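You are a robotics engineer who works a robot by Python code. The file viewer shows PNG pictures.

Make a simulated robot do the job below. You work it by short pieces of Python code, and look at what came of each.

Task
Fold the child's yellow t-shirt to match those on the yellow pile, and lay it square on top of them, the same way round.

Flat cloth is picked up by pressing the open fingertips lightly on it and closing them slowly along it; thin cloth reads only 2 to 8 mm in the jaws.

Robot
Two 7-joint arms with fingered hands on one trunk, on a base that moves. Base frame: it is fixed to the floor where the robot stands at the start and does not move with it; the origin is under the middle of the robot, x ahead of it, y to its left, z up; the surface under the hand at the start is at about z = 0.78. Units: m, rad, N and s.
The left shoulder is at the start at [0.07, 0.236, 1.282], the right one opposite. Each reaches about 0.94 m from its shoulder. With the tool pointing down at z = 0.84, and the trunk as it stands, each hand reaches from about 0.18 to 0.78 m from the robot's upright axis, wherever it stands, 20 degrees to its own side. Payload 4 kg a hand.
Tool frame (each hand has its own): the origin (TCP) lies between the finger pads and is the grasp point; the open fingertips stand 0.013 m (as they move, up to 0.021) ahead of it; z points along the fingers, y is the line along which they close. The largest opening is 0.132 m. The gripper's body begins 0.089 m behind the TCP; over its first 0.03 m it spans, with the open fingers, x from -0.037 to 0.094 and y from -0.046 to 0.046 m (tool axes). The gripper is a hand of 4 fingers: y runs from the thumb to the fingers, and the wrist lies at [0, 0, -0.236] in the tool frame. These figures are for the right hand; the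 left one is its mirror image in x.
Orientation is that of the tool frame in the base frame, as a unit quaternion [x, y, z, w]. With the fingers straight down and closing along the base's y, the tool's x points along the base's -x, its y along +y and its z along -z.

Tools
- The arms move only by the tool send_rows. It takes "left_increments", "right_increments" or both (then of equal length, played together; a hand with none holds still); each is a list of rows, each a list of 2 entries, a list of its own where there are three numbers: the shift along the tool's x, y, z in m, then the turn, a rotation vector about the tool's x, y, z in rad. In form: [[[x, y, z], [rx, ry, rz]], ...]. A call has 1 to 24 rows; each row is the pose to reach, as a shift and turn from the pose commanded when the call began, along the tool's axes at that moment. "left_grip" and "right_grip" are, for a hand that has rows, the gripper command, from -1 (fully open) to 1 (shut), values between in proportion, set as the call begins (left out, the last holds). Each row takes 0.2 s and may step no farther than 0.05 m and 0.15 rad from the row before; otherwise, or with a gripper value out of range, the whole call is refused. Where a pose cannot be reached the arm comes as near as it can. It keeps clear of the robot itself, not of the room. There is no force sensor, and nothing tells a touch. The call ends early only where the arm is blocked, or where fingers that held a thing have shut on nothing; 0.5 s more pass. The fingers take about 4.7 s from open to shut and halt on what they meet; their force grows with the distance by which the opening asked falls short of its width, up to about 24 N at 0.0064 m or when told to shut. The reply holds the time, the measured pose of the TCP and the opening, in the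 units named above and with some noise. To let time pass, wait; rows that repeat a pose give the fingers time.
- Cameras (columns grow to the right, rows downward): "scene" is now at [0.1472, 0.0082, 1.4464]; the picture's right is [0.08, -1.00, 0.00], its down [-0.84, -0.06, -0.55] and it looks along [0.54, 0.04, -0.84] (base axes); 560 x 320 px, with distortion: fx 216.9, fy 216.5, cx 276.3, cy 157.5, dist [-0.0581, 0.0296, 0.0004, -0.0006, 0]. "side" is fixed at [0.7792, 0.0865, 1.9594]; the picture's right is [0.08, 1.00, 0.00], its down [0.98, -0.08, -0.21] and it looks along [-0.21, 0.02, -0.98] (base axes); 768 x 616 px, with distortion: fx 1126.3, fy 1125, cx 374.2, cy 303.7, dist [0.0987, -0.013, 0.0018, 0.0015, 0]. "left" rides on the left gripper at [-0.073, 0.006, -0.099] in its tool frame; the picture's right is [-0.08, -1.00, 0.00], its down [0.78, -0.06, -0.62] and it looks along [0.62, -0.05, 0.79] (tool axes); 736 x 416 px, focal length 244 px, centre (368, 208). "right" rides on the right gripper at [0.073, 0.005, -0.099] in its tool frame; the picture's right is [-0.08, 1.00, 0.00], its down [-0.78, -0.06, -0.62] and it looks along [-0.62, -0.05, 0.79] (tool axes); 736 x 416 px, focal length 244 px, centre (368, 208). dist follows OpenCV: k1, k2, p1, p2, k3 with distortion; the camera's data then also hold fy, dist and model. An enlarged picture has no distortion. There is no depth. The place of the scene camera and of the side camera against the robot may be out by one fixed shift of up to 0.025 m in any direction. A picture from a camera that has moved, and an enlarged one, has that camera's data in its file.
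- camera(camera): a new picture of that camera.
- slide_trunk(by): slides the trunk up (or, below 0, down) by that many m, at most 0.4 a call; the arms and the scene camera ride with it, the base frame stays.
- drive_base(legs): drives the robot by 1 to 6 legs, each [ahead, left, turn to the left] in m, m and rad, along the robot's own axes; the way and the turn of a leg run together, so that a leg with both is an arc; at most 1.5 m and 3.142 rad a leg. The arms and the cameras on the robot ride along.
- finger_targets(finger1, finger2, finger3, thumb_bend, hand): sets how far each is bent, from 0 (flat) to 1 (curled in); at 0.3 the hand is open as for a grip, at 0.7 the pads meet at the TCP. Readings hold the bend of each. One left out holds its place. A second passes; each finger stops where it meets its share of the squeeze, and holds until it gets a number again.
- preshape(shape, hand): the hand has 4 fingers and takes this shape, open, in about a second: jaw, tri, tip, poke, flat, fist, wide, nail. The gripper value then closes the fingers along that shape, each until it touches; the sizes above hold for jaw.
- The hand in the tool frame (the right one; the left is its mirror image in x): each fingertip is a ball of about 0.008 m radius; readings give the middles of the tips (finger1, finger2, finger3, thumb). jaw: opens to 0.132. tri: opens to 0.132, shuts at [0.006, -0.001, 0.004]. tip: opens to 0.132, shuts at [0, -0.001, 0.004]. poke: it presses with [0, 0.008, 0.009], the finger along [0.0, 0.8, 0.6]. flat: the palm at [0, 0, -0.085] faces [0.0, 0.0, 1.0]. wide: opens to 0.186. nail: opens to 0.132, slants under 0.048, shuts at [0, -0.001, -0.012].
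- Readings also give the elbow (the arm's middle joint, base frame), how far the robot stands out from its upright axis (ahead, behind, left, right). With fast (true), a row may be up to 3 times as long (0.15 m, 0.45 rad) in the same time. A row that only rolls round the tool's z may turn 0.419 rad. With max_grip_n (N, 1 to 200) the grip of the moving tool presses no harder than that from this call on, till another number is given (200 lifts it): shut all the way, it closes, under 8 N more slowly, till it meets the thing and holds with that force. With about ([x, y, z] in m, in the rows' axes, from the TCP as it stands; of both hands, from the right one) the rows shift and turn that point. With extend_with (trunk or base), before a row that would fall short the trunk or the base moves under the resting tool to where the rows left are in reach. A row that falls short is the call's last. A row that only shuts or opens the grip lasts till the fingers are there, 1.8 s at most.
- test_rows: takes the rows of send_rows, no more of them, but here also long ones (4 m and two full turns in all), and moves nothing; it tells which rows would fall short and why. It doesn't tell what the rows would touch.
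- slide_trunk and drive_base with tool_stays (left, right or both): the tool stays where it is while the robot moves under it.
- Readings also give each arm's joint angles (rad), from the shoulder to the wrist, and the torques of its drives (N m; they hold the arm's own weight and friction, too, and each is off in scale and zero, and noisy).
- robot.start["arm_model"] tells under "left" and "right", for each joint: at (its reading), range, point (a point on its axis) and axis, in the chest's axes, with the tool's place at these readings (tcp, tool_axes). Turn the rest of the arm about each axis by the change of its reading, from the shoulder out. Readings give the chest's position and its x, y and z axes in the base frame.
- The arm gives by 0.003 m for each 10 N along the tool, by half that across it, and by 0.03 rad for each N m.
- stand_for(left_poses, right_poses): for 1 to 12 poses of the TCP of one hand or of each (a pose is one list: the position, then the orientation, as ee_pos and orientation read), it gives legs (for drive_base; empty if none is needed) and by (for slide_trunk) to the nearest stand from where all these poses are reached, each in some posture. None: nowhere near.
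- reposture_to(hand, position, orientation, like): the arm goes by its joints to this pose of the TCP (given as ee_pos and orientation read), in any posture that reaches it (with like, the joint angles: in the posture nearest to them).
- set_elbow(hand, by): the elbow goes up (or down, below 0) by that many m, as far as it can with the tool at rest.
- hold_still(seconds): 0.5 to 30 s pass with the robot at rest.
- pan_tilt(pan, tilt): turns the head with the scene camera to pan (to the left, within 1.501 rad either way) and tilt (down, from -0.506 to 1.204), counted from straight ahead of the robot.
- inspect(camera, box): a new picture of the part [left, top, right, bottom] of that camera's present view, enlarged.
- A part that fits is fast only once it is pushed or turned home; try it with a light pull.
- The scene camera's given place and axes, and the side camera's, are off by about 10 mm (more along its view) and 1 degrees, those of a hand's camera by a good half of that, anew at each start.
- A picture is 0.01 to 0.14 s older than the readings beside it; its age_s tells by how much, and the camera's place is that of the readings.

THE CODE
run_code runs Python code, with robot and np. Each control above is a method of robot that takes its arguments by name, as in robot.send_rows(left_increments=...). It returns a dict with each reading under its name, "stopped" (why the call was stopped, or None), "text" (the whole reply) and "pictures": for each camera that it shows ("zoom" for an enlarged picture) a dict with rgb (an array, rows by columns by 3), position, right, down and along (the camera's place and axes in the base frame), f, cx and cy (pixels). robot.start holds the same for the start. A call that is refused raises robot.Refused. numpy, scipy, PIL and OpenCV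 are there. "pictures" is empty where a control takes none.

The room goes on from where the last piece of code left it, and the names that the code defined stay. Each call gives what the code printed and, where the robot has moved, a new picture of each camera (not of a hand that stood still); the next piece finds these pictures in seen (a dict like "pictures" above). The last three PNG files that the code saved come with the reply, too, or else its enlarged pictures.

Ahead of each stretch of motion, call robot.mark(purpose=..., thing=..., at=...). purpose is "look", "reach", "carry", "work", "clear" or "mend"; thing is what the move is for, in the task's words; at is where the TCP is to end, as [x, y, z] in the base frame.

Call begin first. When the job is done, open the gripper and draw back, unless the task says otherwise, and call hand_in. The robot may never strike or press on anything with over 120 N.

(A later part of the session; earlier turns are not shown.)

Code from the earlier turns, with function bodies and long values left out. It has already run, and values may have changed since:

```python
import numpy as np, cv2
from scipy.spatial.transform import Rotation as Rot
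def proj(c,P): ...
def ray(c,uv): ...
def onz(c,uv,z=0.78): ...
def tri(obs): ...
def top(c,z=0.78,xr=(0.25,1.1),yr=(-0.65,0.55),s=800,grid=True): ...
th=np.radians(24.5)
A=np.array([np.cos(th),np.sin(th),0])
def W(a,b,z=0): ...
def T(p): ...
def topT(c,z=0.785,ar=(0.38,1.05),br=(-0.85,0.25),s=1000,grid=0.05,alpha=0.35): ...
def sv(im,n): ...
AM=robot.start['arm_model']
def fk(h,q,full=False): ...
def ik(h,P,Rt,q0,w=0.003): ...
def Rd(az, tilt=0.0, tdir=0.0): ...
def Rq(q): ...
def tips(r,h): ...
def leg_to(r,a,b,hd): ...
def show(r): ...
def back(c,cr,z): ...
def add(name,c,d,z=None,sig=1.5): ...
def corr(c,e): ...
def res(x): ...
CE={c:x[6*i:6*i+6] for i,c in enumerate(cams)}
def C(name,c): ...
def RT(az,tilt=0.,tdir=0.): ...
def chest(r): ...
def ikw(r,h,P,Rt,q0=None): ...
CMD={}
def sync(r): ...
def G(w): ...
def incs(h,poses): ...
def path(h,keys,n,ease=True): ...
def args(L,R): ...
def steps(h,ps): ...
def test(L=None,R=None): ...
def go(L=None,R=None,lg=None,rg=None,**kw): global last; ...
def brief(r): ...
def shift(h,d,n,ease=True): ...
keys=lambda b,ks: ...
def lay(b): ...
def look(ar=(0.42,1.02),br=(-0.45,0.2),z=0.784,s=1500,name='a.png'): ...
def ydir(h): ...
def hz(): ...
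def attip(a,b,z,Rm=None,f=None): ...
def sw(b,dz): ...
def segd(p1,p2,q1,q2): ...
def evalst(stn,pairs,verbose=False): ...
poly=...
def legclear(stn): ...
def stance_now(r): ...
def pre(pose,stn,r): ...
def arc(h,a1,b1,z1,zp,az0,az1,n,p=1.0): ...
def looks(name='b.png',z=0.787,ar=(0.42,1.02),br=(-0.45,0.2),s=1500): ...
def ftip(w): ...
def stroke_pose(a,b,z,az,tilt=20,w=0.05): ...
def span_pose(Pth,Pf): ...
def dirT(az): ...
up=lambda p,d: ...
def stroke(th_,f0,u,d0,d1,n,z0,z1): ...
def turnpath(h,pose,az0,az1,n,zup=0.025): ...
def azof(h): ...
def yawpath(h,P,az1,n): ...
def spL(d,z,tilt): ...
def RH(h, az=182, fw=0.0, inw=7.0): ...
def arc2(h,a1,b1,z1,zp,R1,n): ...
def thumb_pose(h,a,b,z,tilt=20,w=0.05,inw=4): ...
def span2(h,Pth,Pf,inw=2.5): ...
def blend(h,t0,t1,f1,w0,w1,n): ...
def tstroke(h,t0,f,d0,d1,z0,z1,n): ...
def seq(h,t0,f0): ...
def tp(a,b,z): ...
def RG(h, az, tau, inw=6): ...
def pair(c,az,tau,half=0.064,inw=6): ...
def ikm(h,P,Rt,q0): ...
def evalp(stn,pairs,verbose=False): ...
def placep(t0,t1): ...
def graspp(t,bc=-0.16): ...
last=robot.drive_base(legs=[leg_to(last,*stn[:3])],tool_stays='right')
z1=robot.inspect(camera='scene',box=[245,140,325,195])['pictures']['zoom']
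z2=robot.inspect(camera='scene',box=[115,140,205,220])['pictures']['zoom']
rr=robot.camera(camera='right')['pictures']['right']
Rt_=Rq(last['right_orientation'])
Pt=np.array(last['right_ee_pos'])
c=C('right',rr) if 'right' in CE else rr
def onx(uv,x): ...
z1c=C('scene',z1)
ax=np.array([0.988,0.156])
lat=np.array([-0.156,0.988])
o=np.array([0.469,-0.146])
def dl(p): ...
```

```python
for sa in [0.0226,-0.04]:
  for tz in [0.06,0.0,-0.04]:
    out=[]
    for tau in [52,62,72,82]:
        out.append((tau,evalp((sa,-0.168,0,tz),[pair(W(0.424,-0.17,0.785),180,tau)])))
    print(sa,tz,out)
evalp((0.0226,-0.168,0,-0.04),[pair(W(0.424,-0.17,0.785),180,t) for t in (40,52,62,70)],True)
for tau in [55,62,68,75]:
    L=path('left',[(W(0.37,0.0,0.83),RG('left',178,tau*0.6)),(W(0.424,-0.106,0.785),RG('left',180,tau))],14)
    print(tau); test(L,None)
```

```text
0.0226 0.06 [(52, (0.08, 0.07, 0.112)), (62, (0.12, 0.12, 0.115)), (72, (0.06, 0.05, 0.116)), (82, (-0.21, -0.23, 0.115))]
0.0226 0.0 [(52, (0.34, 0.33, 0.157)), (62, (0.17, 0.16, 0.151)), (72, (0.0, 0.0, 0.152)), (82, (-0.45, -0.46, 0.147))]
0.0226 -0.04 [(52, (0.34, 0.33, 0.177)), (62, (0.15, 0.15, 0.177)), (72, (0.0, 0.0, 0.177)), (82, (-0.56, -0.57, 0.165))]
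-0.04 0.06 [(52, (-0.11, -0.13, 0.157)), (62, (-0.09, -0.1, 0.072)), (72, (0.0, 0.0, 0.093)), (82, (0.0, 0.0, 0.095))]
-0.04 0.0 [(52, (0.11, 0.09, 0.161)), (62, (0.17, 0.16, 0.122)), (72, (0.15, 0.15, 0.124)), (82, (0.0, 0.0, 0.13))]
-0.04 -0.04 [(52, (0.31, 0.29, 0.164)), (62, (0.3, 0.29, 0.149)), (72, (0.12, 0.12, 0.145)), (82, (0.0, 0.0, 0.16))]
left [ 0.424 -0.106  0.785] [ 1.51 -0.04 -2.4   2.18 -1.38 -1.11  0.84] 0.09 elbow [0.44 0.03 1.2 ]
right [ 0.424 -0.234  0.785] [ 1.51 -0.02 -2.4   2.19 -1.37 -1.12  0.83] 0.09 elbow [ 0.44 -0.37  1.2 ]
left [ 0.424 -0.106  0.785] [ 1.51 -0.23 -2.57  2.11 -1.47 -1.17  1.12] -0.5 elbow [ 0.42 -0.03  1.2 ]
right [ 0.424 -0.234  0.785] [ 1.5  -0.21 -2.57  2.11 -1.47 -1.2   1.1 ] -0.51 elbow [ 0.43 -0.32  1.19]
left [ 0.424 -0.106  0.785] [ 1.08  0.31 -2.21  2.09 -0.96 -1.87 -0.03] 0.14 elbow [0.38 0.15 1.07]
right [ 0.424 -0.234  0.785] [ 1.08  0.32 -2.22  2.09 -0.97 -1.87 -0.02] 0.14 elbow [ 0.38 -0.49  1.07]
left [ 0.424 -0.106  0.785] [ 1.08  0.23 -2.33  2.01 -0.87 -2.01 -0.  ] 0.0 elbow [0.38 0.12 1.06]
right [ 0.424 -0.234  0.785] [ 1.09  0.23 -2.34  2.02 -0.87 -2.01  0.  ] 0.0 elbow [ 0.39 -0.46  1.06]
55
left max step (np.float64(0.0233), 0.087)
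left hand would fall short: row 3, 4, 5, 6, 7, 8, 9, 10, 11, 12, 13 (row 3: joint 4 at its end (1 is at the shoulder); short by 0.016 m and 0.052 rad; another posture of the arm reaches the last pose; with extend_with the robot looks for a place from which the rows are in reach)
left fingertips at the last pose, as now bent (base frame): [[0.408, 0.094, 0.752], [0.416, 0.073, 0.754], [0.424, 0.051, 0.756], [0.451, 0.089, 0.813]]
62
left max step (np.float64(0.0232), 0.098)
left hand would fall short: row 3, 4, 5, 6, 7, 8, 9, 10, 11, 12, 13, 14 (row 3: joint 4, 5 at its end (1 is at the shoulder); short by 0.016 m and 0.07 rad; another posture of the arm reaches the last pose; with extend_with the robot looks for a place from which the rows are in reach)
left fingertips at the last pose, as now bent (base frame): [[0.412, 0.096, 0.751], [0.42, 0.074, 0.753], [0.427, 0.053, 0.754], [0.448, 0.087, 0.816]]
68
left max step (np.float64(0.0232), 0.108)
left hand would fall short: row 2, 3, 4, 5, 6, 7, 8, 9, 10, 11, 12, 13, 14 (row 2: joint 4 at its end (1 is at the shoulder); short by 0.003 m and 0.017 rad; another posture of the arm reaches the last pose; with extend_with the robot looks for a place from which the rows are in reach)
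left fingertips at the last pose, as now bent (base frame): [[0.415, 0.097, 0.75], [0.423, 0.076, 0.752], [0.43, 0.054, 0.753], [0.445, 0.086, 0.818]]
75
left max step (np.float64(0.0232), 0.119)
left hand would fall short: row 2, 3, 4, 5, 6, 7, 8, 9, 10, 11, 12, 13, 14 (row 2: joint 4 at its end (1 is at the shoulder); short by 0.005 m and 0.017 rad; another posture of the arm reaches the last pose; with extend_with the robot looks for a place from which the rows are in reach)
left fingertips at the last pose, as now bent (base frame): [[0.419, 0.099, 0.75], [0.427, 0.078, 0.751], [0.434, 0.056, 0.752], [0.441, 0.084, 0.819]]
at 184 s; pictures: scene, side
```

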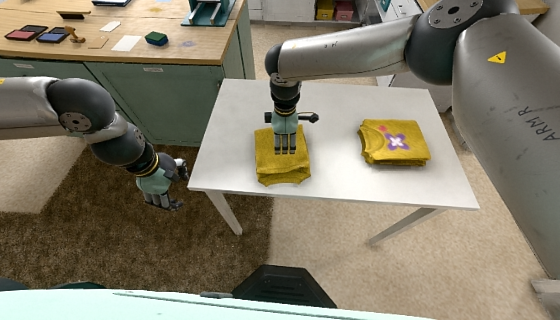

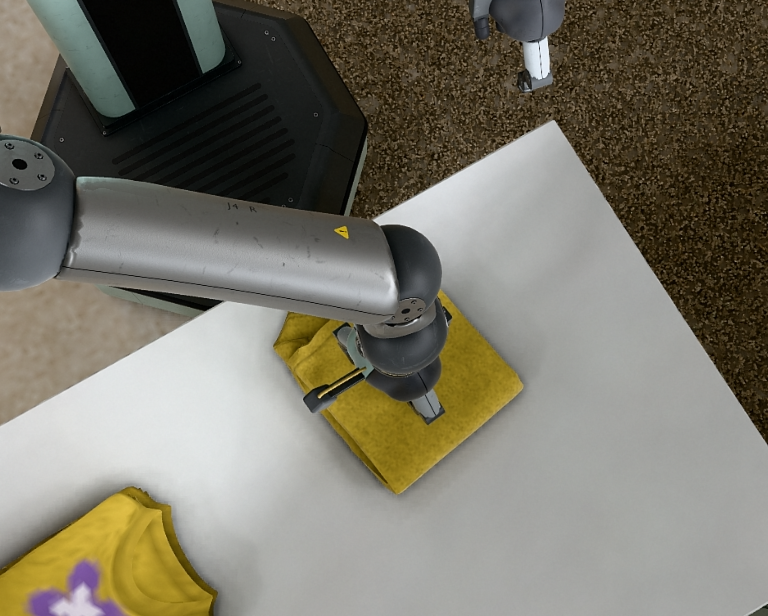

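```python
for tau in [55,62]:
    L=path('left',[(W(0.40,0.03,0.83),RG('left',176,15)),(W(0.42,-0.106,0.795),RG('left',180,tau))],14)
    print(tau); test(L,None)
def one(stn,h,poses,q0):
    a,b,hd,tz=stn; Mz=Rot.from_euler('z',th+np.radians(hd)).as_matrix(); c=W(a,b,1.282+tz)+Mz@np.array([0.003,0.001,0]); q=np.array(q0); out=[]
    for P,Rt in poses:
        q,e,er,m=ikm(h,Mz.T@(P-c),Mz.T@Rt,q)
        if e>0.001 or er>0.006: m=-e*20-er
        out.append(round(float(min(m,q[3]-0.35)),2))
    return out,q.round(2)
for sa,tz in [(0.0226,-0.04),(-0.04,-0.04),(-0.06,-0.08),(-0.08,-0.1),(-0.1,-0.14)]:
    stn=(sa,-0.168,0,tz)
    print(stn,'L',one(stn,'left',[(W(0.40,0.03,0.83),RG('left',176,15)),(W(0.41,-0.04,0.81),RG('left',178,40)),(W(0.42,-0.106,0.795),RG('left',180,65))],last['left_joint angles']))
    print('    R',one(stn,'right',[(W(0.617,-0.118,0.80),RT(189)),(W(0.51,-0.17,0.80),RT(180)),(W(0.45,-0.24,0.86),RG('right',180,25)),(W(0.38,-0.25,0.78),RG('right',180,55)),(W(0.44,-0.234,0.765),RG('right',180,65)),(W(0.424,-0.234,0.79),RG('right',180,65))],last['right_joint angles']))
```

```text
55
left max step (np.float64(0.0242), 0.104)
every row is in reach
left fingertips at the last pose, as now bent (base frame): [[0.404, 0.092, 0.762], [0.413, 0.071, 0.764], [0.42, 0.049, 0.766], [0.447, 0.087, 0.823]]
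62
left max step (np.float64(0.0247), 0.119)
every row is in reach
left fingertips at the last pose, as now bent (base frame): [[0.408, 0.094, 0.761], [0.416, 0.073, 0.763], [0.424, 0.051, 0.764], [0.444, 0.086, 0.826]]
(0.0226, -0.168, 0, -0.04) L ([0.12, 0.13, 0.07], array([ 1.09,  0.29, -2.26,  2.1 , -0.88, -1.94, -0.07]))
    R ([0.19, 0.4, 0.22, 0.16, 0.13, 0.08], array([ 1.08,  0.3 , -2.25,  2.08, -0.95, -1.93, -0.02]))
(-0.04, -0.168, 0, -0.04) L ([0.3, 0.24, 0.26], array([ 1.23,  0.25, -2.28,  2.01, -0.97, -1.75,  0.07]))
    R ([-0.13, 0.38, 0.39, 0.35, 0.19, 0.25], array([ 1.21,  0.25, -2.26,  1.98, -1.09, -1.75,  0.17]))
(-0.06, -0.168, 0, -0.08) L ([0.31, 0.21, 0.31], array([ 1.31,  0.32, -2.21,  2.1 , -0.94, -1.7 , -0.05]))
    R ([-0.24, 0.39, 0.4, 0.29, 0.25, 0.31], array([ 1.29,  0.32, -2.19,  2.07, -1.06, -1.7 ,  0.06]))
(-0.08, -0.168, 0, -0.1) L ([0.35, 0.22, 0.37], array([ 1.37,  0.35, -2.18,  2.12, -0.92, -1.64, -0.08]))
    R ([-0.4, 0.38, 0.41, 0.28, 0.25, 0.37], array([ 1.35,  0.33, -2.17,  2.09, -1.06, -1.63,  0.05]))
(-0.1, -0.168, 0, -0.14) L ([0.38, 0.21, 0.34], array([ 1.39,  0.44, -2.05,  2.17, -0.95, -1.58, -0.19]))
    R ([-0.55, 0.35, 0.43, 0.22, 0.3, 0.36], array([ 1.4 ,  0.42, -2.06,  2.15, -1.07, -1.57, -0.06]))
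at 184 s; pictures: scene, side
```

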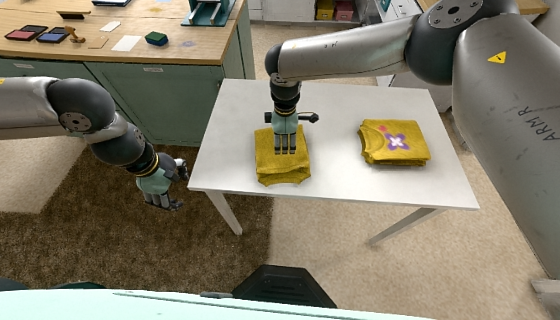

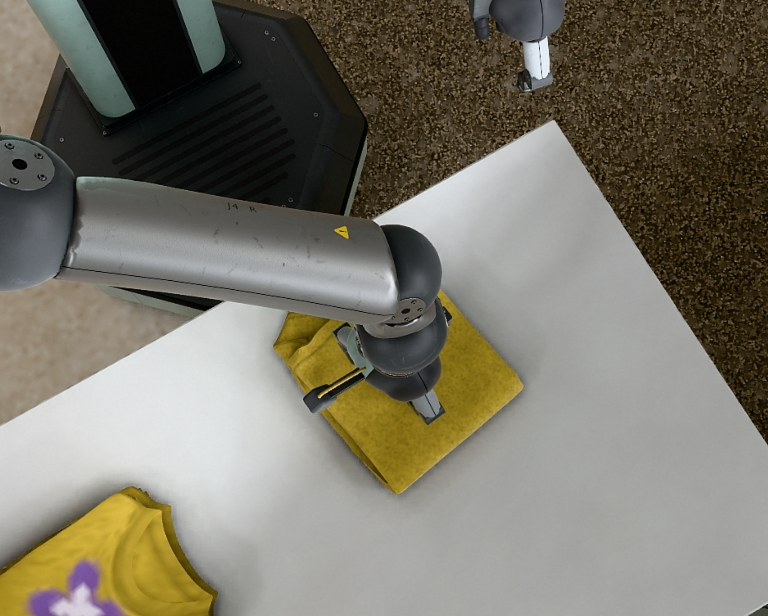

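```python
TAU=60
waitL=(W(0.4355,-0.106,0.801),RG('left',180,TAU))
L=path('left',[(W(0.405,0.03,0.84),RG('left',176,16)),(W(0.42,-0.07,0.812),RG('left',179,46)),waitL],16)
prR=(W(0.617,-0.118,0.803),RT(189))
R=[CMD['right']]*8+path('right',[(W(0.615,-0.120,0.817),RT(188.5)),prR],8)
r=test(L,R)
for p in L[::3]+[L[-1]]:
    print(T(p[0]).round(3),'f1',T(p[0]+p[1]@np.array([-0.023,0.038,0.005])).round(3),'f3',T(p[0]+p[1]@np.array([0.023,0.038,0.005])).round(3),'th',T(p[0]+p[1]@np.array([0,-0.039,0.004])).round(3))
if 'every row is in reach' in r['text']:
    robot.mark(purpose='reach',thing="folded yellow t-shirt",at=[float(x) for x in waitL[0]])
    go(L,R,lg=G(0.06)); show(last)
```

```text
left max step (np.float64(0.0212), 0.095)
right max step (np.float64(0.0063), 0.011)
left hand would fall short: row 11, 12, 13, 14, 15, 16 (row 11: joint 5 at its end (1 is at the shoulder); short by 0.006 m and 0.035 rad; another posture of the arm reaches the last pose; with extend_with the robot looks for a place from which the rows are in reach)
left fingertips at the last pose, as now bent (base frame): [[0.421, 0.1, 0.767], [0.429, 0.079, 0.769], [0.437, 0.057, 0.77], [0.459, 0.092, 0.831]]
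right fingertips at the last pose, as now bent (base frame): [[0.594, 0.11, 0.797], [0.582, 0.13, 0.798], [0.57, 0.149, 0.798], [0.641, 0.168, 0.8]]
[0.385 0.121 0.883] f1 [0.353 0.15  0.874] f3 [0.344 0.105 0.875] th [0.424 0.113 0.884]
[0.396 0.075 0.859] f1 [0.363 0.102 0.846] f3 [0.357 0.057 0.848] th [0.435 0.069 0.863]
[0.407 0.017 0.836] f1 [0.375 0.042 0.816] f3 [ 0.371 -0.004  0.821] th [0.445 0.014 0.845]
[ 0.413 -0.038  0.821] f1 [ 0.388 -0.014  0.793] f3 [ 0.383 -0.06   0.796] th [ 0.447 -0.039  0.84 ]
[ 0.424 -0.08   0.809] f1 [ 0.405 -0.058  0.775] f3 [ 0.401 -0.103  0.778] th [ 0.452 -0.081  0.836]
[ 0.436 -0.106  0.801] f1 [ 0.423 -0.084  0.764] f3 [ 0.419 -0.129  0.767] th [ 0.458 -0.106  0.833]
[ 0.436 -0.106  0.801] f1 [ 0.423 -0.084  0.764] f3 [ 0.419 -0.129  0.767] th [ 0.458 -0.106  0.833]
at 184 s; pictures: scene, side
```

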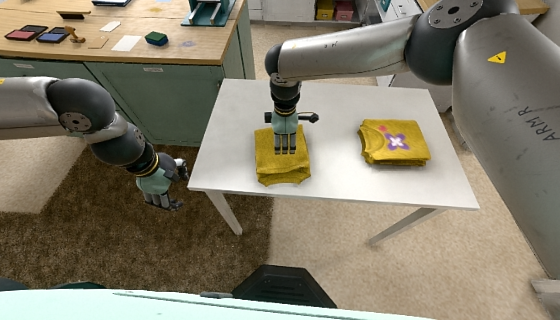

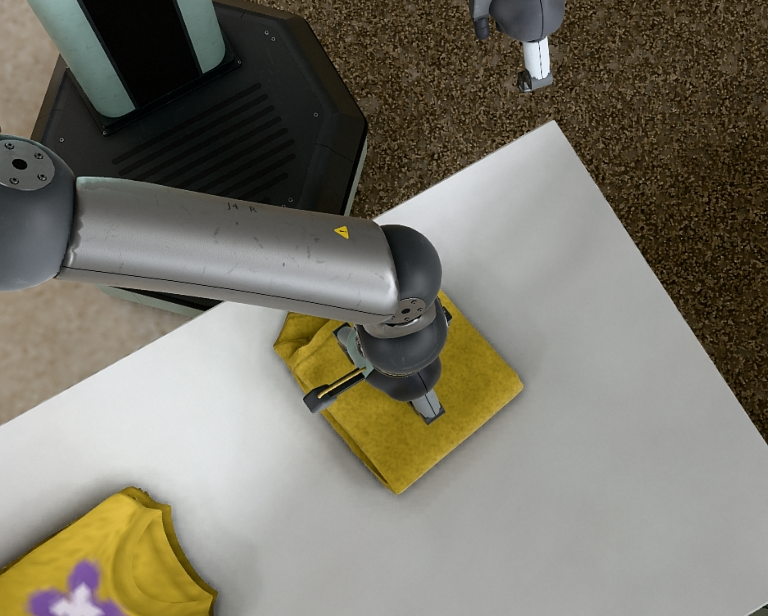

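```python
def ok(L=None,R=None):
    r=robot.test_rows(**args(L,R)); t=r['text']
    return 'OK' if 'every row is in reach' in t else ' | '.join(l[:150] for l in t.split('\n') if 'fall short' in l)
for TAU in [52,56,60]:
  for k1 in [(0.40,0.03,0.83,15),(0.40,0.04,0.83,25),(0.405,0.05,0.825,35),(0.41,0.04,0.82,45)]:
    w=(W(0.4355,-0.106,0.801),RG('left',180,TAU))
    L=path('left',[(W(*k1[:3]),RG('left',176,k1[3])),w],14)
    L2=L+[(W(0.426,-0.106,0.791),RG('left',180,TAU)),(W(0.44,-0.106,0.83),RG('left',180,TAU-8)),(W(0.455,-0.106,0.875),RG('left',180,40)),(W(0.47,-0.106,0.92),RG('left',180,25)),(W(0.48,-0.106,0.98),RG('left',180,12)),(W(0.49,-0.106,1.03),RG('left',180,0))]
    print(TAU,k1,ok(L2))
```

```text
52 (0.4, 0.03, 0.83, 15) left hand would fall short: row 19, 20 (row 19: joint 6 at its end (1 is at the shoulder); short by 0.052 m and 0.209 rad; the last pose is in reach w
52 (0.4, 0.04, 0.83, 25) left hand would fall short: row 19, 20 (row 19: joint 6 at its end (1 is at the shoulder); short by 0.052 m and 0.209 rad; the last pose is in reach w
52 (0.405, 0.05, 0.825, 35) left hand would fall short: row 13, 14, 15, 16, 17, 18, 19, 20 (row 13: joint 5, 7 at its end (1 is at the shoulder); short by 0.02 m and 0.035 rad; t
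52 (0.41, 0.04, 0.82, 45) left hand would fall short: row 5, 13, 14, 15, 16, 17, 18, 19, 20 (row 5: joint 4 at its end (1 is at the shoulder); short by 0.016 m and 0.087 rad; t
56 (0.4, 0.03, 0.83, 15) left hand would fall short: row 19, 20 (row 19: joint 6 at its end (1 is at the shoulder); short by 0.052 m and 0.209 rad; the last pose is in reach w
56 (0.4, 0.04, 0.83, 25) left hand would fall short: row 19, 20 (row 19: joint 6 at its end (1 is at the shoulder); short by 0.052 m and 0.209 rad; the last pose is in reach w
56 (0.405, 0.05, 0.825, 35) left hand would fall short: row 13, 14, 15, 16, 17, 18, 19, 20 (row 13: joint 5, 7 at its end (1 is at the shoulder); short by 0.02 m and 0.035 rad; t
56 (0.41, 0.04, 0.82, 45) left hand would fall short: row 5, 13, 14, 15, 16, 17, 18, 19, 20 (row 5: joint 4 at its end (1 is at the shoulder); short by 0.017 m and 0.105 rad; t
60 (0.4, 0.03, 0.83, 15) left hand would fall short: row 19, 20 (row 19: joint 6 at its end (1 is at the shoulder); short by 0.052 m and 0.209 rad; the last pose is in reach w
60 (0.4, 0.04, 0.83, 25) left hand would fall short: row 9, 12, 13, 14, 15, 16, 17, 18, 19, 20 (row 9: joint 3 at its end (1 is at the shoulder); short by 0.01 m and 0.035 rad
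60 (0.405, 0.05, 0.825, 35) left hand would fall short: row 13, 14, 15, 16, 17, 18, 19, 20 (row 13: joint 5, 7 at its end (1 is at the shoulder); short by 0.019 m and 0.052 rad; 
60 (0.41, 0.04, 0.82, 45) left hand would fall short: row 5, 13, 14, 15, 16, 17, 18, 19, 20 (row 5: joint 4 at its end (1 is at the shoulder); short by 0.018 m and 0.105 rad; t
at 184 s; pictures: scene, side
```

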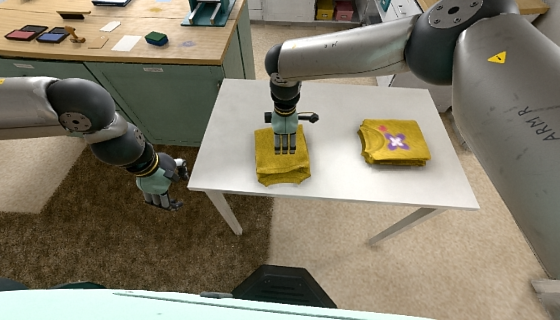

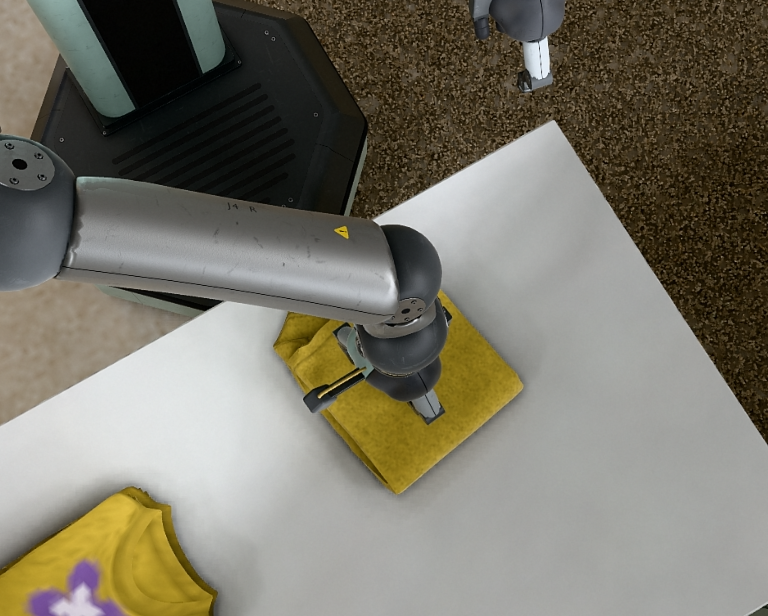

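```python
import copy
AM0=copy.deepcopy(AM)
print(AM['right']['range'])
def lim6(v):
    for h in AM: 
        if h in('left','right'): AM[h]['range'][5]=[-v,v]
lim6(1.55)
for sa in [0.0226,-0.05,-0.1,-0.15,-0.2,-0.25]:
  for tz in [-0.04,-0.14,-0.24]:
    stn=(sa,-0.168,0,tz); out=[]
    for TAU in [45,55,65]:
        m,q=one(stn,'left',[(W(0.40,0.03,0.83),RG('left',176,15)),(W(0.42,-0.04,0.81),RG('left',178,35)),(W(0.43,-0.106,0.795),RG('left',180,TAU))],last['left_joint angles'])
        out.append((TAU,m[-1],q.tolist() if TAU==55 else ''))
    print(sa,tz,out)
lim6(2.00713)
```

```text
[[-1.15192, 2.96706], [-0.40143, 2.56563], [-2.56563, 2.56563], [0.03491, 2.51327], [-1.46608, 1.46608], [-2.00713, 2.00713], [-3.00197, 3.00197]]
0.0226 -0.04 [(45, 0.05, ''), (55, -0.28, [1.45, 0.24, -2.57, 2.21, -0.03, -1.55, -0.58]), (65, -0.82, '')]
0.0226 -0.14 [(45, 0.02, ''), (55, -0.55, [1.93, -0.4, -2.47, 2.41, -1.47, -0.92, 1.39]), (65, -0.82, '')]
0.0226 -0.24 [(45, -0.55, ''), (55, -0.68, [2.22, -0.4, -2.2, 2.51, -1.47, -0.63, 1.39]), (65, -1.06, '')]
-0.05 -0.04 [(45, 0.31, ''), (55, 0.1, [1.39, 0.26, -2.3, 2.05, -0.88, -1.45, 0.02]), (65, -0.26, '')]
-0.05 -0.14 [(45, 0.23, ''), (55, 0.0, [1.87, -0.32, -2.52, 2.27, -1.47, -1.01, 1.27]), (65, -0.28, '')]
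-0.05 -0.24 [(45, 0.08, ''), (55, 0.05, [2.22, -0.2, -2.33, 2.47, -1.3, -0.82, 1.09]), (65, -0.29, '')]
-0.1 -0.04 [(45, 0.42, ''), (55, 0.15, [1.49, 0.31, -2.42, 1.98, -0.26, -1.31, -0.51]), (65, 0.06, '')]
-0.1 -0.14 [(45, 0.36, ''), (55, 0.2, [1.69, 0.2, -2.23, 2.15, -1.27, -1.17, 0.43]), (65, 0.02, '')]
-0.1 -0.24 [(45, 0.23, ''), (55, 0.18, [2.11, 0.09, -2.28, 2.33, -1.19, -0.87, 0.63]), (65, 0.0, '')]
-0.15 -0.04 [(45, 0.48, ''), (55, 0.32, [1.35, 0.46, -2.24, 1.87, 0.04, -1.18, -1.02]), (65, 0.34, '')]
-0.15 -0.14 [(45, 0.5, ''), (55, 0.4, [1.59, 0.44, -2.09, 2.05, -0.8, -1.15, -0.28]), (65, 0.2, '')]
-0.15 -0.24 [(45, 0.38, ''), (55, 0.33, [1.98, 0.31, -2.16, 2.18, -1.08, -0.89, 0.2]), (65, 0.2, '')]
-0.2 -0.04 [(45, 0.49, ''), (55, 0.37, [1.37, 0.43, -2.19, 1.73, -0.09, -1.06, -0.92]), (65, 0.32, '')]
-0.2 -0.14 [(45, 0.57, ''), (55, 0.45, [1.61, 0.45, -2.11, 1.92, -0.61, -1.04, -0.48]), (65, 0.26, '')]
-0.2 -0.24 [(45, 0.5, ''), (55, 0.46, [1.9, 0.4, -2.1, 2.03, -0.93, -0.85, -0.12]), (65, 0.42, '')]
-0.25 -0.04 [(45, 0.5, ''), (55, 0.39, [1.38, 0.38, -2.18, 1.57, -0.15, -0.93, -0.87]), (65, 0.35, '')]
-0.25 -0.14 [(45, 0.58, ''), (55, 0.46, [1.6, 0.43, -2.1, 1.76, -0.51, -0.92, -0.61]), (65, 0.35, '')]
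-0.25 -0.24 [(45, 0.51, ''), (55, 0.46, [1.86, 0.41, -2.1, 1.87, -0.78, -0.78, -0.31]), (65, 0.39, '')]
at 184 s; pictures: none, as the robot has not moved
```

```python
prR=(W(0.617,-0.118,0.8025),RT(189))
R=path('right',[(W(0.615,-0.120,0.817),RT(188.5)),prR],6)
c0=dict(CMD); CMD['right']=R[-1]
R+=path('right',[(W(0.541,-0.163,0.8025),RT(180))],12); CMD.update(c0)
r=test(None,R)
if 'every row is in reach' in r['text']:
    robot.mark(purpose='work',thing="folded yellow t-shirt (slide its collar end over the table's edge)",at=[float(x) for x in R[-1][0]])
    go(None,R); show(last)
    look(ar=(0.32,0.74),br=(-0.36,0.02),z=0.787,s=1800,name='a.png'); looks('b.png',z=0.787,ar=(0.32,0.74),br=(-0.36,0.02),s=1800)
```

```text
right max step (np.float64(0.0094), 0.017)
every row is in reach
right fingertips at the last pose, as now bent (base frame): [[0.538, 0.041, 0.797], [0.529, 0.062, 0.798], [0.52, 0.083, 0.798], [0.593, 0.091, 0.8]]
stopped None t 188.0
left [0.3825 0.1315 0.8894] w 0.0528 q [ 1.88  1.22 -2.1   2.44 -1.29 -0.18 -0.61] tq [10.42, -2.61, 6.19, 0.17, 0.04, -0.17, 0.02]
   tipsT [[0.354, 0.1608, 0.8819], [0.3494, 0.1385, 0.8815], [0.3449, 0.116, 0.8818], [0.4183, 0.1245, 0.8893]] bend [0.54, 0.54, 0.54, 0.54]
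right [ 0.5422 -0.1623  0.8047] w 0.0514 q [ 1.61  0.07 -2.04  1.44 -1.1   0.1  -0.2 ] tq [20.31, -0.08, 4.4, 0.05, -0.93, 0.43, 0.04]
   tipsT [[0.5089, -0.1856, 0.7982], [0.5082, -0.163, 0.8002], [0.5079, -0.1397, 0.7998], [0.5787, -0.1623, 0.8003]] bend [0.54, 0.54, 0.54, 0.55]
base [ 0.0226 -0.1678  0.    ] -0.15 chest z 1.242
at 188 s; pictures: scene, right, side, a.png, b.png
```

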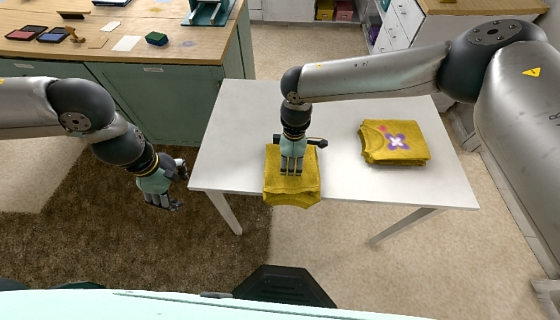

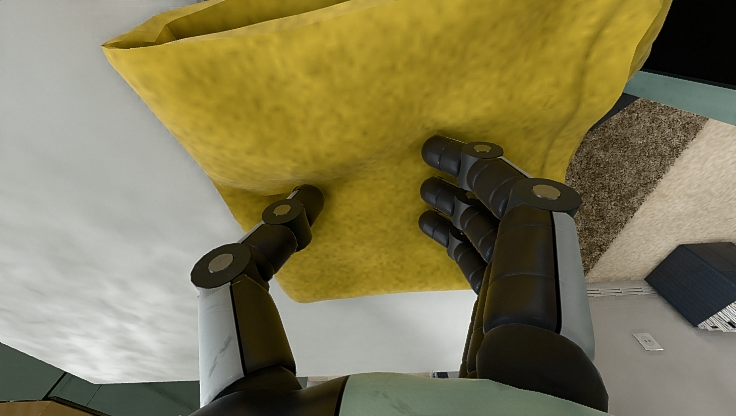

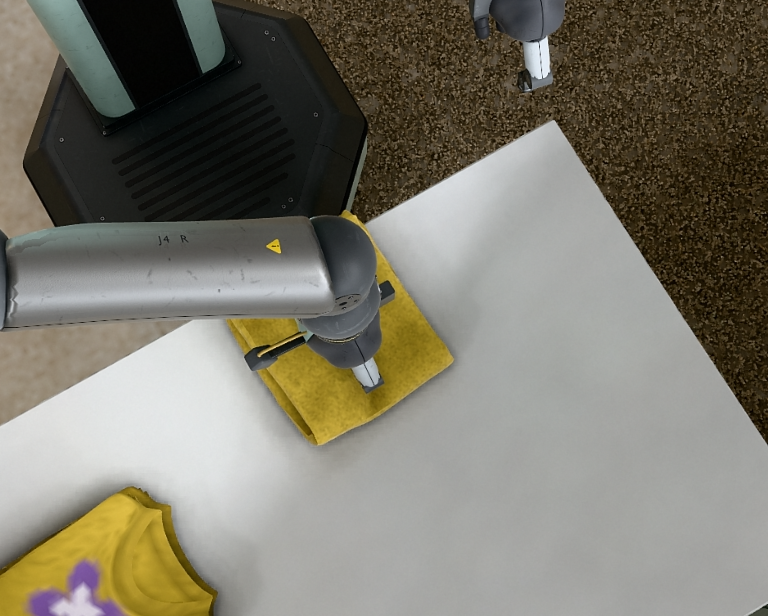

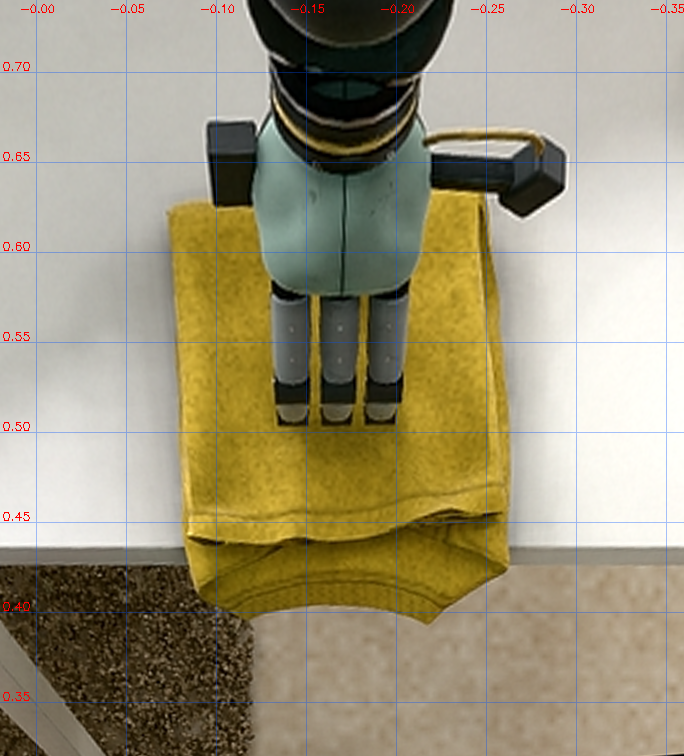

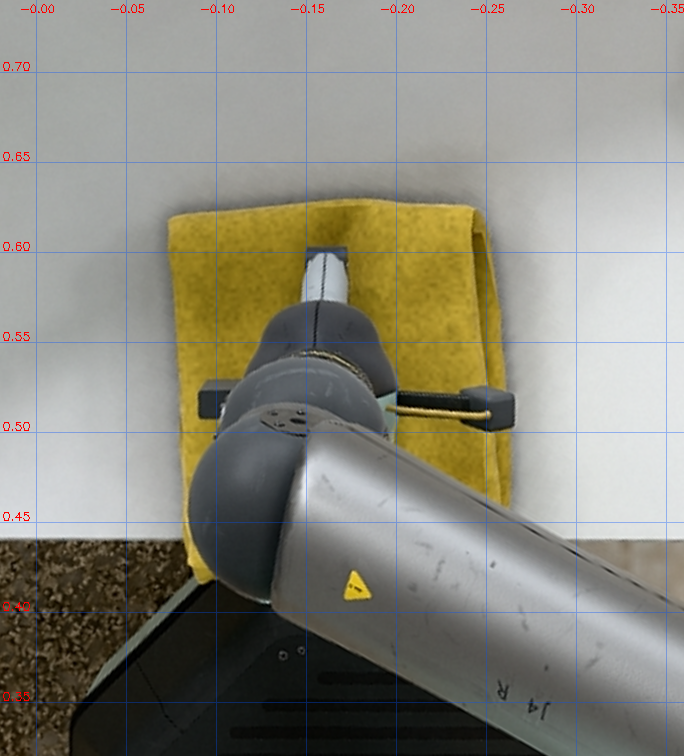

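```python
ll=robot.camera(camera='left')['pictures']['left']; sv(ll['rgb'],'a.png')
cl0=C('left',ll) if 'left' in CE else ll
uv=proj(cl0,np.array([W(0.39,-0.12,0.785),W(0.44,-0.08,0.785),W(0.39,-0.22,0.785),W(0.62,-0.08,0.785)])); print(uv)
x0,y0=uv[:3].mean(0)
box=[int(max(0,x0-70)),int(max(0,y0-40)),int(min(736,x0+70)),int(min(416,y0+40))]; print(box)
zl=robot.inspect(camera='left',box=box)['pictures']['zoom']; sv(zl['rgb'],'b.png')
z1=robot.inspect(camera='scene',box=[252,170,332,220])['pictures']['zoom']; sv(z1['rgb'],'c.png')
```

```text
[[388.69309181 292.32603456]
 [423.62170744 270.83095844]
 [392.45478359 324.62642904]
 [557.39231483 252.24683033]]
[331, 255, 471, 335]
at 188 s; pictures: a.png, b.png, c.png
```

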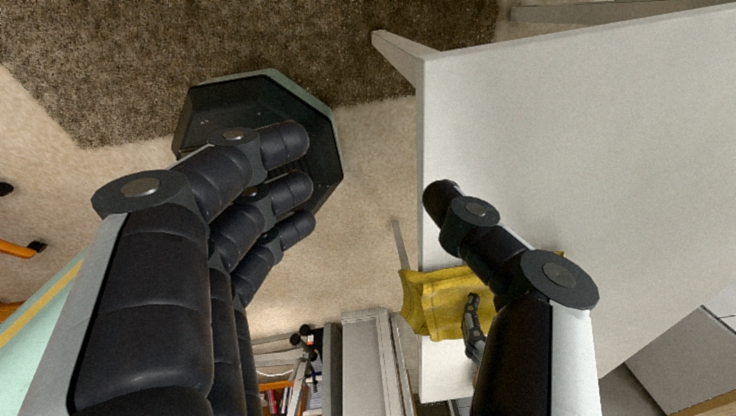

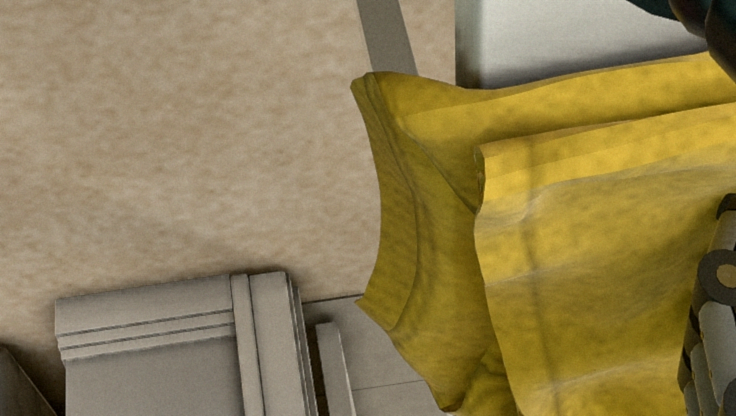

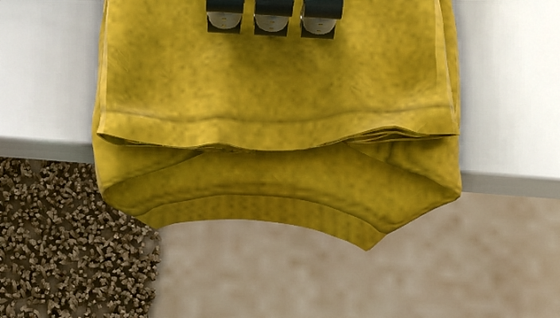

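```python
z1c=C('scene',z1); zlc=C('left',zl) if 'left' in CE else zl
for nm,u1,u2 in [('tipL',(153,229),(350,85)),('tipR',(368,250),(356,303)),('hemL',(98,134),(481,148)),('shL',(103,199),(405,114)),('shR',(461,198),(445,411))]:
    p,e=tri([(z1c,u1),(zlc,u2)]); print(nm,T(p).round(4),e)
for uv in [(477,20),(477,80)]: print('edge left cam',T(onz(zlc,uv,0.7795)).round(4))
for uv in [(425,70),(423,250),(421,395)]: print('edge left cam',T(onz(cl0,uv,0.7795)).round(4), 'raw',T(onz(ll,uv,0.7795)).round(4))
for uv in [(20,138),(540,177)]: print('edge scene',T(onz(z1c,uv,0.7795)).round(4))
```

```text
tipL [ 0.4076 -0.115   0.7545] [0.0008, 0.0008]
tipR [ 0.4025 -0.2211  0.7655] [0.0017, 0.0017]
hemL [ 0.4355 -0.0864  0.7998] [0.0003, 0.0003]
shL [ 0.415  -0.0912  0.7816] [0.0046, 0.0046]
shR [ 0.4268 -0.2635  0.7857] [0.0035, 0.0035]
edge left cam [ 0.4388 -0.0612  0.7795]
edge left cam [ 0.4393 -0.0863  0.7795]
edge left cam [0.4362 0.1599 0.7795] raw [0.4403 0.1656 0.7795]
edge left cam [ 0.4397 -0.0438  0.7795] raw [ 0.4411 -0.0429  0.7795]
edge left cam [ 0.4495 -0.6894  0.7795] raw [ 0.4424 -0.6932  0.7795]
edge scene [ 0.4394 -0.0456  0.7795]
edge scene [ 0.4395 -0.303   0.7795]
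at 188 s; pictures: none, as the robot has not moved
```

```python
def jaw(h,F,Th,b,inw=6):
    F=np.array(F);Th=np.array(Th); d=Th-F; tau=np.degrees(np.arctan2(d[1],d[0])); D=np.linalg.norm(d); Rm=RG(h,180,tau,inw)
    m=(F+Th)/2; P=W(m[0],b,m[1])-Rm@np.array([0,-0.0007,0.0045]); return (P,Rm),D-0.018,tau
BL,BR=-0.111,-0.232
stG=(-0.145,-0.168,0.0)
keysG=[((0.424,0.729),(0.468,0.821)),((0.424,0.752),(0.466,0.803)),((0.424,0.772),(0.444,0.803)),((0.424,0.780),(0.439,0.803))]
for k_ in keysG: p,w,t=jaw('left',*k_,BL); print(T(p[0]).round(4),round(w,4),round(t,1))
liftR=up(CMD['right'],0.042)
def chain(h):
    b=BL if h=='left' else BR
    rd=jaw(h,*keysG[0],b)[0]; prep=(rd[0]-0.06*A,rd[1])
    ks=[jaw(h,*k_,b)[0] for k_ in keysG]
    first=[(W(0.31,-0.02,0.83),RG(h,176,25))] if h=='left' else [(W(0.375,-0.205,0.825),RG(h,180,25))]
    return first+[prep]+ks+[(W(0.44,b,0.84),RG(h,180,46)),(W(0.465,b,0.92),RG(h,180,25)),(W(0.48,b,0.98),RG(h,180,10)),(W(0.485,b,1.02),RG(h,180,0))]
for sa in [-0.11,-0.145,-0.18]:
    st_=(sa,-0.168,0.0)
    Lc=[CMD['left']]+[pre(p,st_,last) for p in chain('left')]; Rc=[liftR]+[pre(p,st_,last) for p in chain('right')]
    print(sa,ok(Lc,Rc))
    print('  ',one(st_+(-0.04,),'left',chain('left'),last['left_joint angles'])); print('  ',one(st_+(-0.04,),'right',chain('right'),last['right_joint angles']))
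```

```text
[ 0.4417 -0.1105  0.7763] 0.084 64.4
[ 0.4411 -0.1105  0.7798] 0.0481 50.5
[ 0.4299 -0.1105  0.7893] 0.0189 57.2
[ 0.4274 -0.1105  0.7934] 0.0095 56.9
-0.11 left hand would fall short: row 4 (row 4: joint 3 at its end (1 is at the shoulder); short by 0.004 m and 0.0 rad; the last pose is in reach with the  | right hand would fall short: row 4, 5 (row 4: joint 3 at its end (1 is at the shoulder); short by 0.013 m and 0.0 rad; another posture of the arm reac
   ([0.18, 0.21, -0.05, 0.27, 0.1, 0.12, 0.51, 0.39, 0.38, 0.39], array([ 2.07,  0.22, -2.14,  1.43, -1.08,  0.58, -0.33]))
   ([0.45, 0.19, -0.08, 0.26, 0.07, 0.23, 0.46, 0.17, -0.73, -1.74], array([ 0.7 , -0.26, -0.14,  1.48,  0.  , -2.01, -2.87]))
-0.145 left hand would fall short: row 4, 5 (row 4: joint 3 at its end (1 is at the shoulder); short by 0.039 m and 0.0 rad; another posture of the arm reach | right hand would fall short: row 4, 5, 6 (row 4: joint 3 at its end (1 is at the shoulder); short by 0.048 m and 0.0 rad; another posture of the arm r
   ([0.27, 0.05, 0.0, 0.54, 0.35, 0.39, 0.59, 0.33, 0.37, 0.37], array([ 2.03,  0.14, -2.18,  1.23, -1.09,  0.66, -0.44]))
   ([0.45, 0.03, 0.22, 0.69, 0.46, 0.47, 0.57, 0.31, 0.37, 0.37], array([ 2.03,  0.15, -2.18,  1.24, -1.1 ,  0.65, -0.45]))
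-0.18 right hand would fall short: row 3 (row 3: joint 3 at its end (1 is at the shoulder); short by 0.007 m and 0.087 rad; another posture of the arm reach
   ([0.37, 0.34, 0.56, 0.8, 0.77, 0.75, 0.68, 0.29, 0.36, 0.33], array([ 1.98,  0.03, -2.24,  0.99, -1.13,  0.75, -0.57]))
   ([0.45, -0.12, 0.23, 0.71, 0.43, 0.45, 0.69, 0.36, 0.37, 0.33], array([ 1.98,  0.05, -2.24,  1.  , -1.13,  0.75, -0.57]))
at 188 s; pictures: scene, side
```

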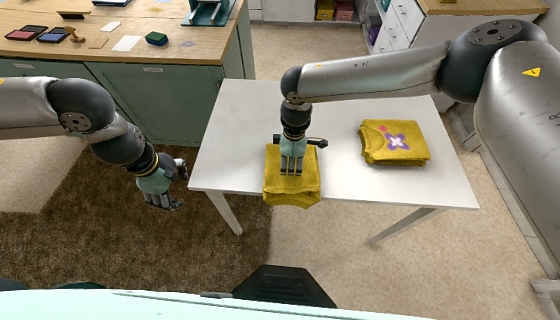

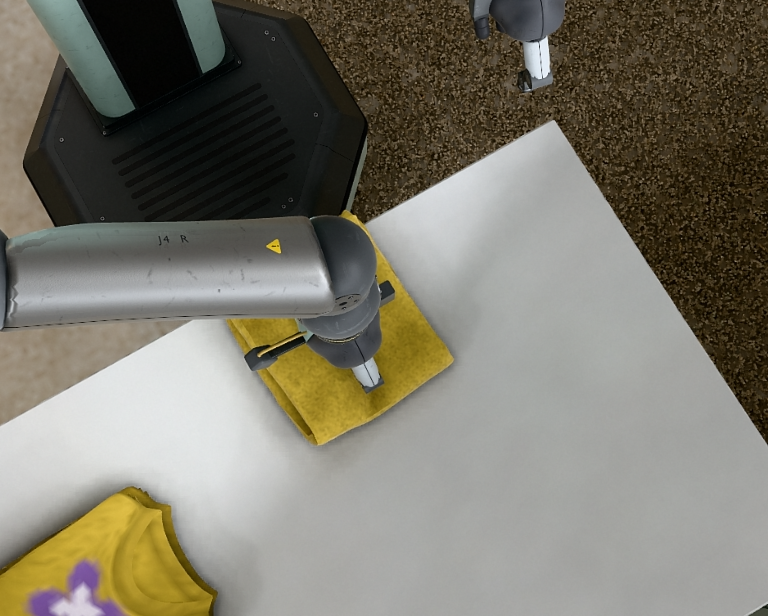

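```python
keysG=[((0.420,0.731),(0.471,0.820)),((0.424,0.752),(0.466,0.803)),((0.424,0.772),(0.444,0.803)),((0.424,0.780),(0.439,0.803))]
for k_ in keysG: p,w,t=jaw('left',*k_,BL); print(T(p[0]).round(4),round(w,4),round(t,1))
def chain(h,sa):
    b=BL if h=='left' else BR
    rd=jaw(h,*keysG[0],b)[0]; prep=(rd[0]-0.045*A,RG(h,180,56))
    ks=[jaw(h,*k_,b)[0] for k_ in keysG]
    first=[(W(0.30,-0.02,0.83),RG(h,176,25))] if h=='left' else [(W(0.365,-0.205,0.82),RG(h,180,25))]
    return first+[prep]+ks+[(W(0.44,b,0.84),RG(h,180,46)),(W(0.46,b,0.92),RG(h,180,27)),(W(0.47,b,0.98),RG(h,180,14)),(W(0.475,b,1.01),RG(h,180,8))]
for sa in [-0.16,-0.18,-0.20,-0.23]:
    st_=(sa,-0.168,0.0)
    Lc=[CMD['left']]+[pre(p,st_,last) for p in chain('left',sa)]; Rc=[liftR]+[pre(p,st_,last) for p in chain('right',sa)]
    print(sa,ok(Lc,Rc))
    print('  ',one(st_+(-0.04,),'left',chain('left',sa),last['left_joint angles'])); print('  ',one(st_+(-0.04,),'right',chain('right',sa),last['right_joint angles']))
```

```text
[ 0.4413 -0.1105  0.7771] 0.0846 60.2
[ 0.4411 -0.1105  0.7798] 0.0481 50.5
[ 0.4299 -0.1105  0.7893] 0.0189 57.2
[ 0.4274 -0.1105  0.7934] 0.0095 56.9
-0.16 OK
   ([0.29, 0.17, 0.33, 0.74, 0.41, 0.42, 0.64, 0.34, 0.37, 0.39], array([ 2.01,  0.23, -2.09,  1.39, -1.08,  0.4 , -0.38]))
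   ([0.44, 0.1, 0.31, 0.71, 0.4, 0.41, 0.63, 0.35, 0.37, 0.39], array([ 2.01,  0.25, -2.09,  1.4 , -1.08,  0.4 , -0.38]))
-0.18 OK
   ([0.34, 0.26, 0.36, 0.71, 0.43, 0.45, 0.7, 0.36, 0.37, 0.39], array([ 1.99,  0.19, -2.1 ,  1.28, -1.08,  0.44, -0.43]))
   ([0.44, 0.22, 0.36, 0.7, 0.42, 0.43, 0.69, 0.36, 0.37, 0.39], array([ 1.99,  0.2 , -2.11,  1.29, -1.08,  0.44, -0.44]))
-0.2 OK
   ([0.4, 0.3, 0.37, 0.67, 0.44, 0.45, 0.76, 0.37, 0.37, 0.39], array([ 1.97,  0.14, -2.13,  1.16, -1.08,  0.49, -0.49]))
   ([0.44, 0.27, 0.37, 0.66, 0.43, 0.44, 0.75, 0.37, 0.37, 0.39], array([ 1.97,  0.16, -2.13,  1.17, -1.08,  0.49, -0.49]))
-0.23 OK
   ([0.49, 0.34, 0.38, 0.62, 0.44, 0.45, 0.75, 0.38, 0.36, 0.37], array([ 1.93,  0.05, -2.18,  0.95, -1.09,  0.58, -0.59]))
   ([0.44, 0.31, 0.38, 0.61, 0.43, 0.44, 0.73, 0.39, 0.36, 0.37], array([ 1.93,  0.07, -2.18,  0.96, -1.09,  0.57, -0.59]))
at 188 s; pictures: scene, side
```

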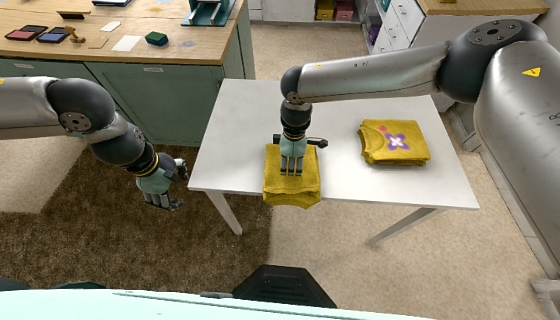

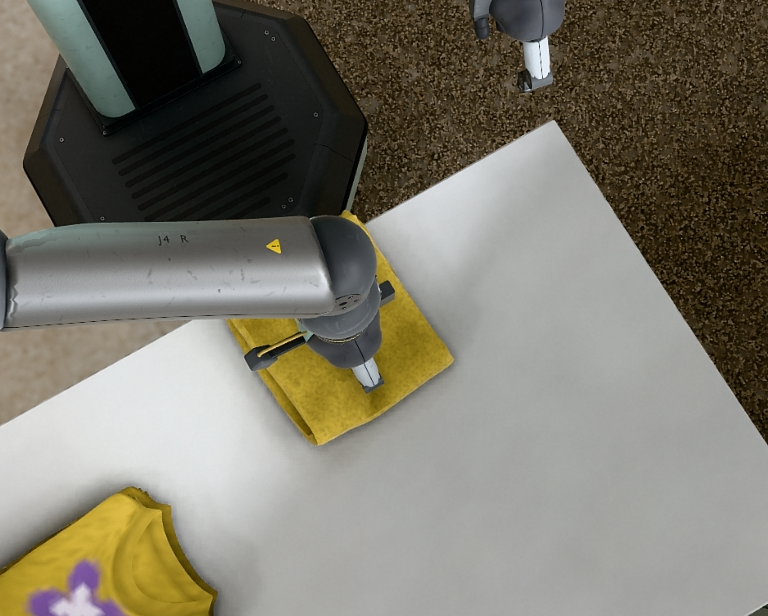

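```python
im=np.ascontiguousarray(ll['rgb']).copy()
for sa,col in [(0.0226,(0,255,0)),(-0.19,(255,0,0)),(-0.34,(0,0,255))]:
    for zz_ in [0.0]:
        P=np.array([W(sa+p[0],-0.168+p[1],zz_) for p in poly.reshape(-1,2)])
        uv=proj(cl0,P).astype(np.int32); cv2.polylines(im,[uv.reshape(-1,1,2)],True,col,1)
sv(cv2.resize(im,None,fx=1.6,fy=1.6,interpolation=cv2.INTER_CUBIC),'a.png')
for uv in [(35,247),(5,188)]: print(T(onz(cl0,uv,0.0)).round(2))
print(poly.reshape(-1,2))
```

```text
[-1.35 -0.54  0.  ]
[-1.15 -0.2   0.  ]
[[ 0.3    0.11 ]
 [ 0.125  0.27 ]
 [-0.12   0.27 ]
 [-0.29   0.11 ]
 [-0.29  -0.11 ]
 [-0.12  -0.27 ]
 [ 0.125 -0.27 ]
 [ 0.3   -0.11 ]]
at 188 s; pictures: a.png
```

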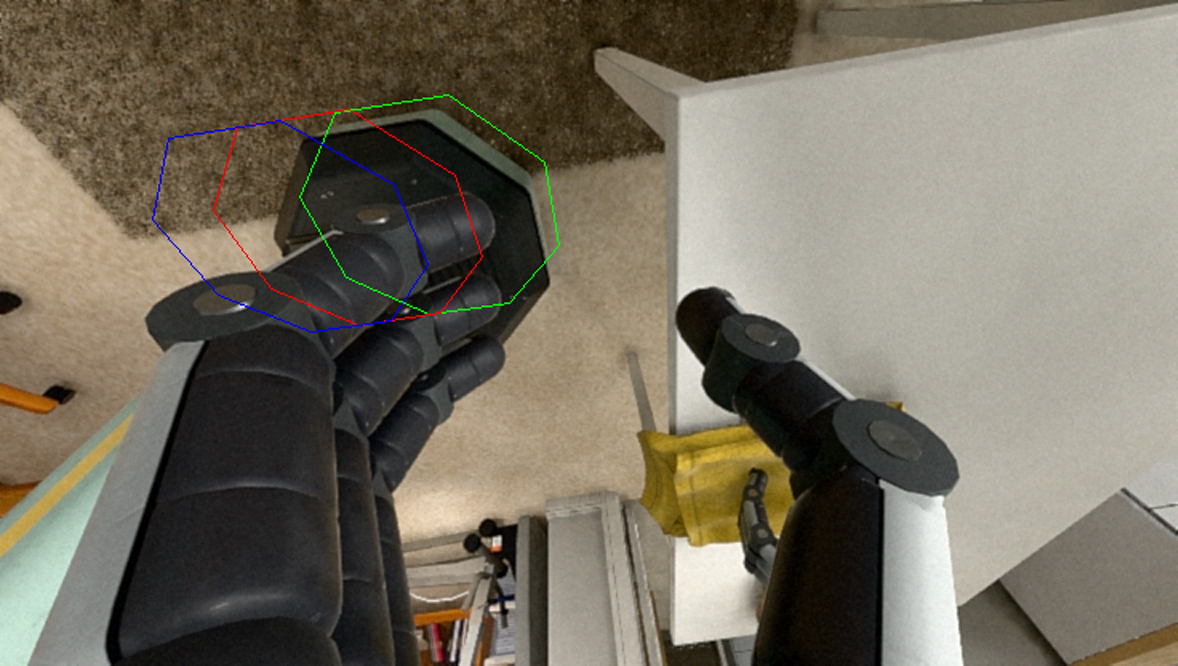

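```python
R=path('right',[liftR],4)
robot.mark(purpose='clear',thing="folded yellow t-shirt",at=[float(x) for x in liftR[0]])
go(None,R)
if not last['stopped']:
    rdL=jaw('left',*keysG[0],BL)[0]
    robot.mark(purpose='reach',thing="collar end of the folded yellow t-shirt",at=[float(x) for x in rdL[0]])
    last=robot.drive_base(legs=[leg_to(last,-0.19,-0.171,0.0)]); sync(last)
show(last)
look(ar=(0.32,0.74),br=(-0.36,0.02),z=0.787,s=1800,name='a.png'); looks('b.png',z=0.787,ar=(0.32,0.74),br=(-0.36,0.02),s=1800)
```

```text
stopped None t 191.7
left [0.1694 0.1289 0.8895] w 0.0528 q [ 1.88  1.22 -2.1   2.44 -1.29 -0.18 -0.61] tq [10.1, -3.35, 6.43, -0.53, 0.09, -0.02, -0.07]
   tipsT [[0.1409, 0.1582, 0.882], [0.1363, 0.1359, 0.8816], [0.1319, 0.1133, 0.8819], [0.2052, 0.122, 0.8894]] bend [0.54, 0.54, 0.54, 0.54]
right [ 0.3283 -0.1651  0.8443] w 0.0525 q [ 1.68  0.1  -1.99  1.5  -1.16  0.13 -0.16] tq [21.56, 1.31, 6.79, -0.74, -0.05, 0.21, 0.06]
   tipsT [[0.2953, -0.1879, 0.8391], [0.2943, -0.1658, 0.8396], [0.294, -0.1425, 0.8391], [0.3648, -0.1652, 0.8401]] bend [0.54, 0.54, 0.54, 0.54]
base [-0.1881 -0.169   0.    ] -0.03 chest z 1.2418
at 192 s; pictures: scene, right, left, side, a.png, b.png
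```

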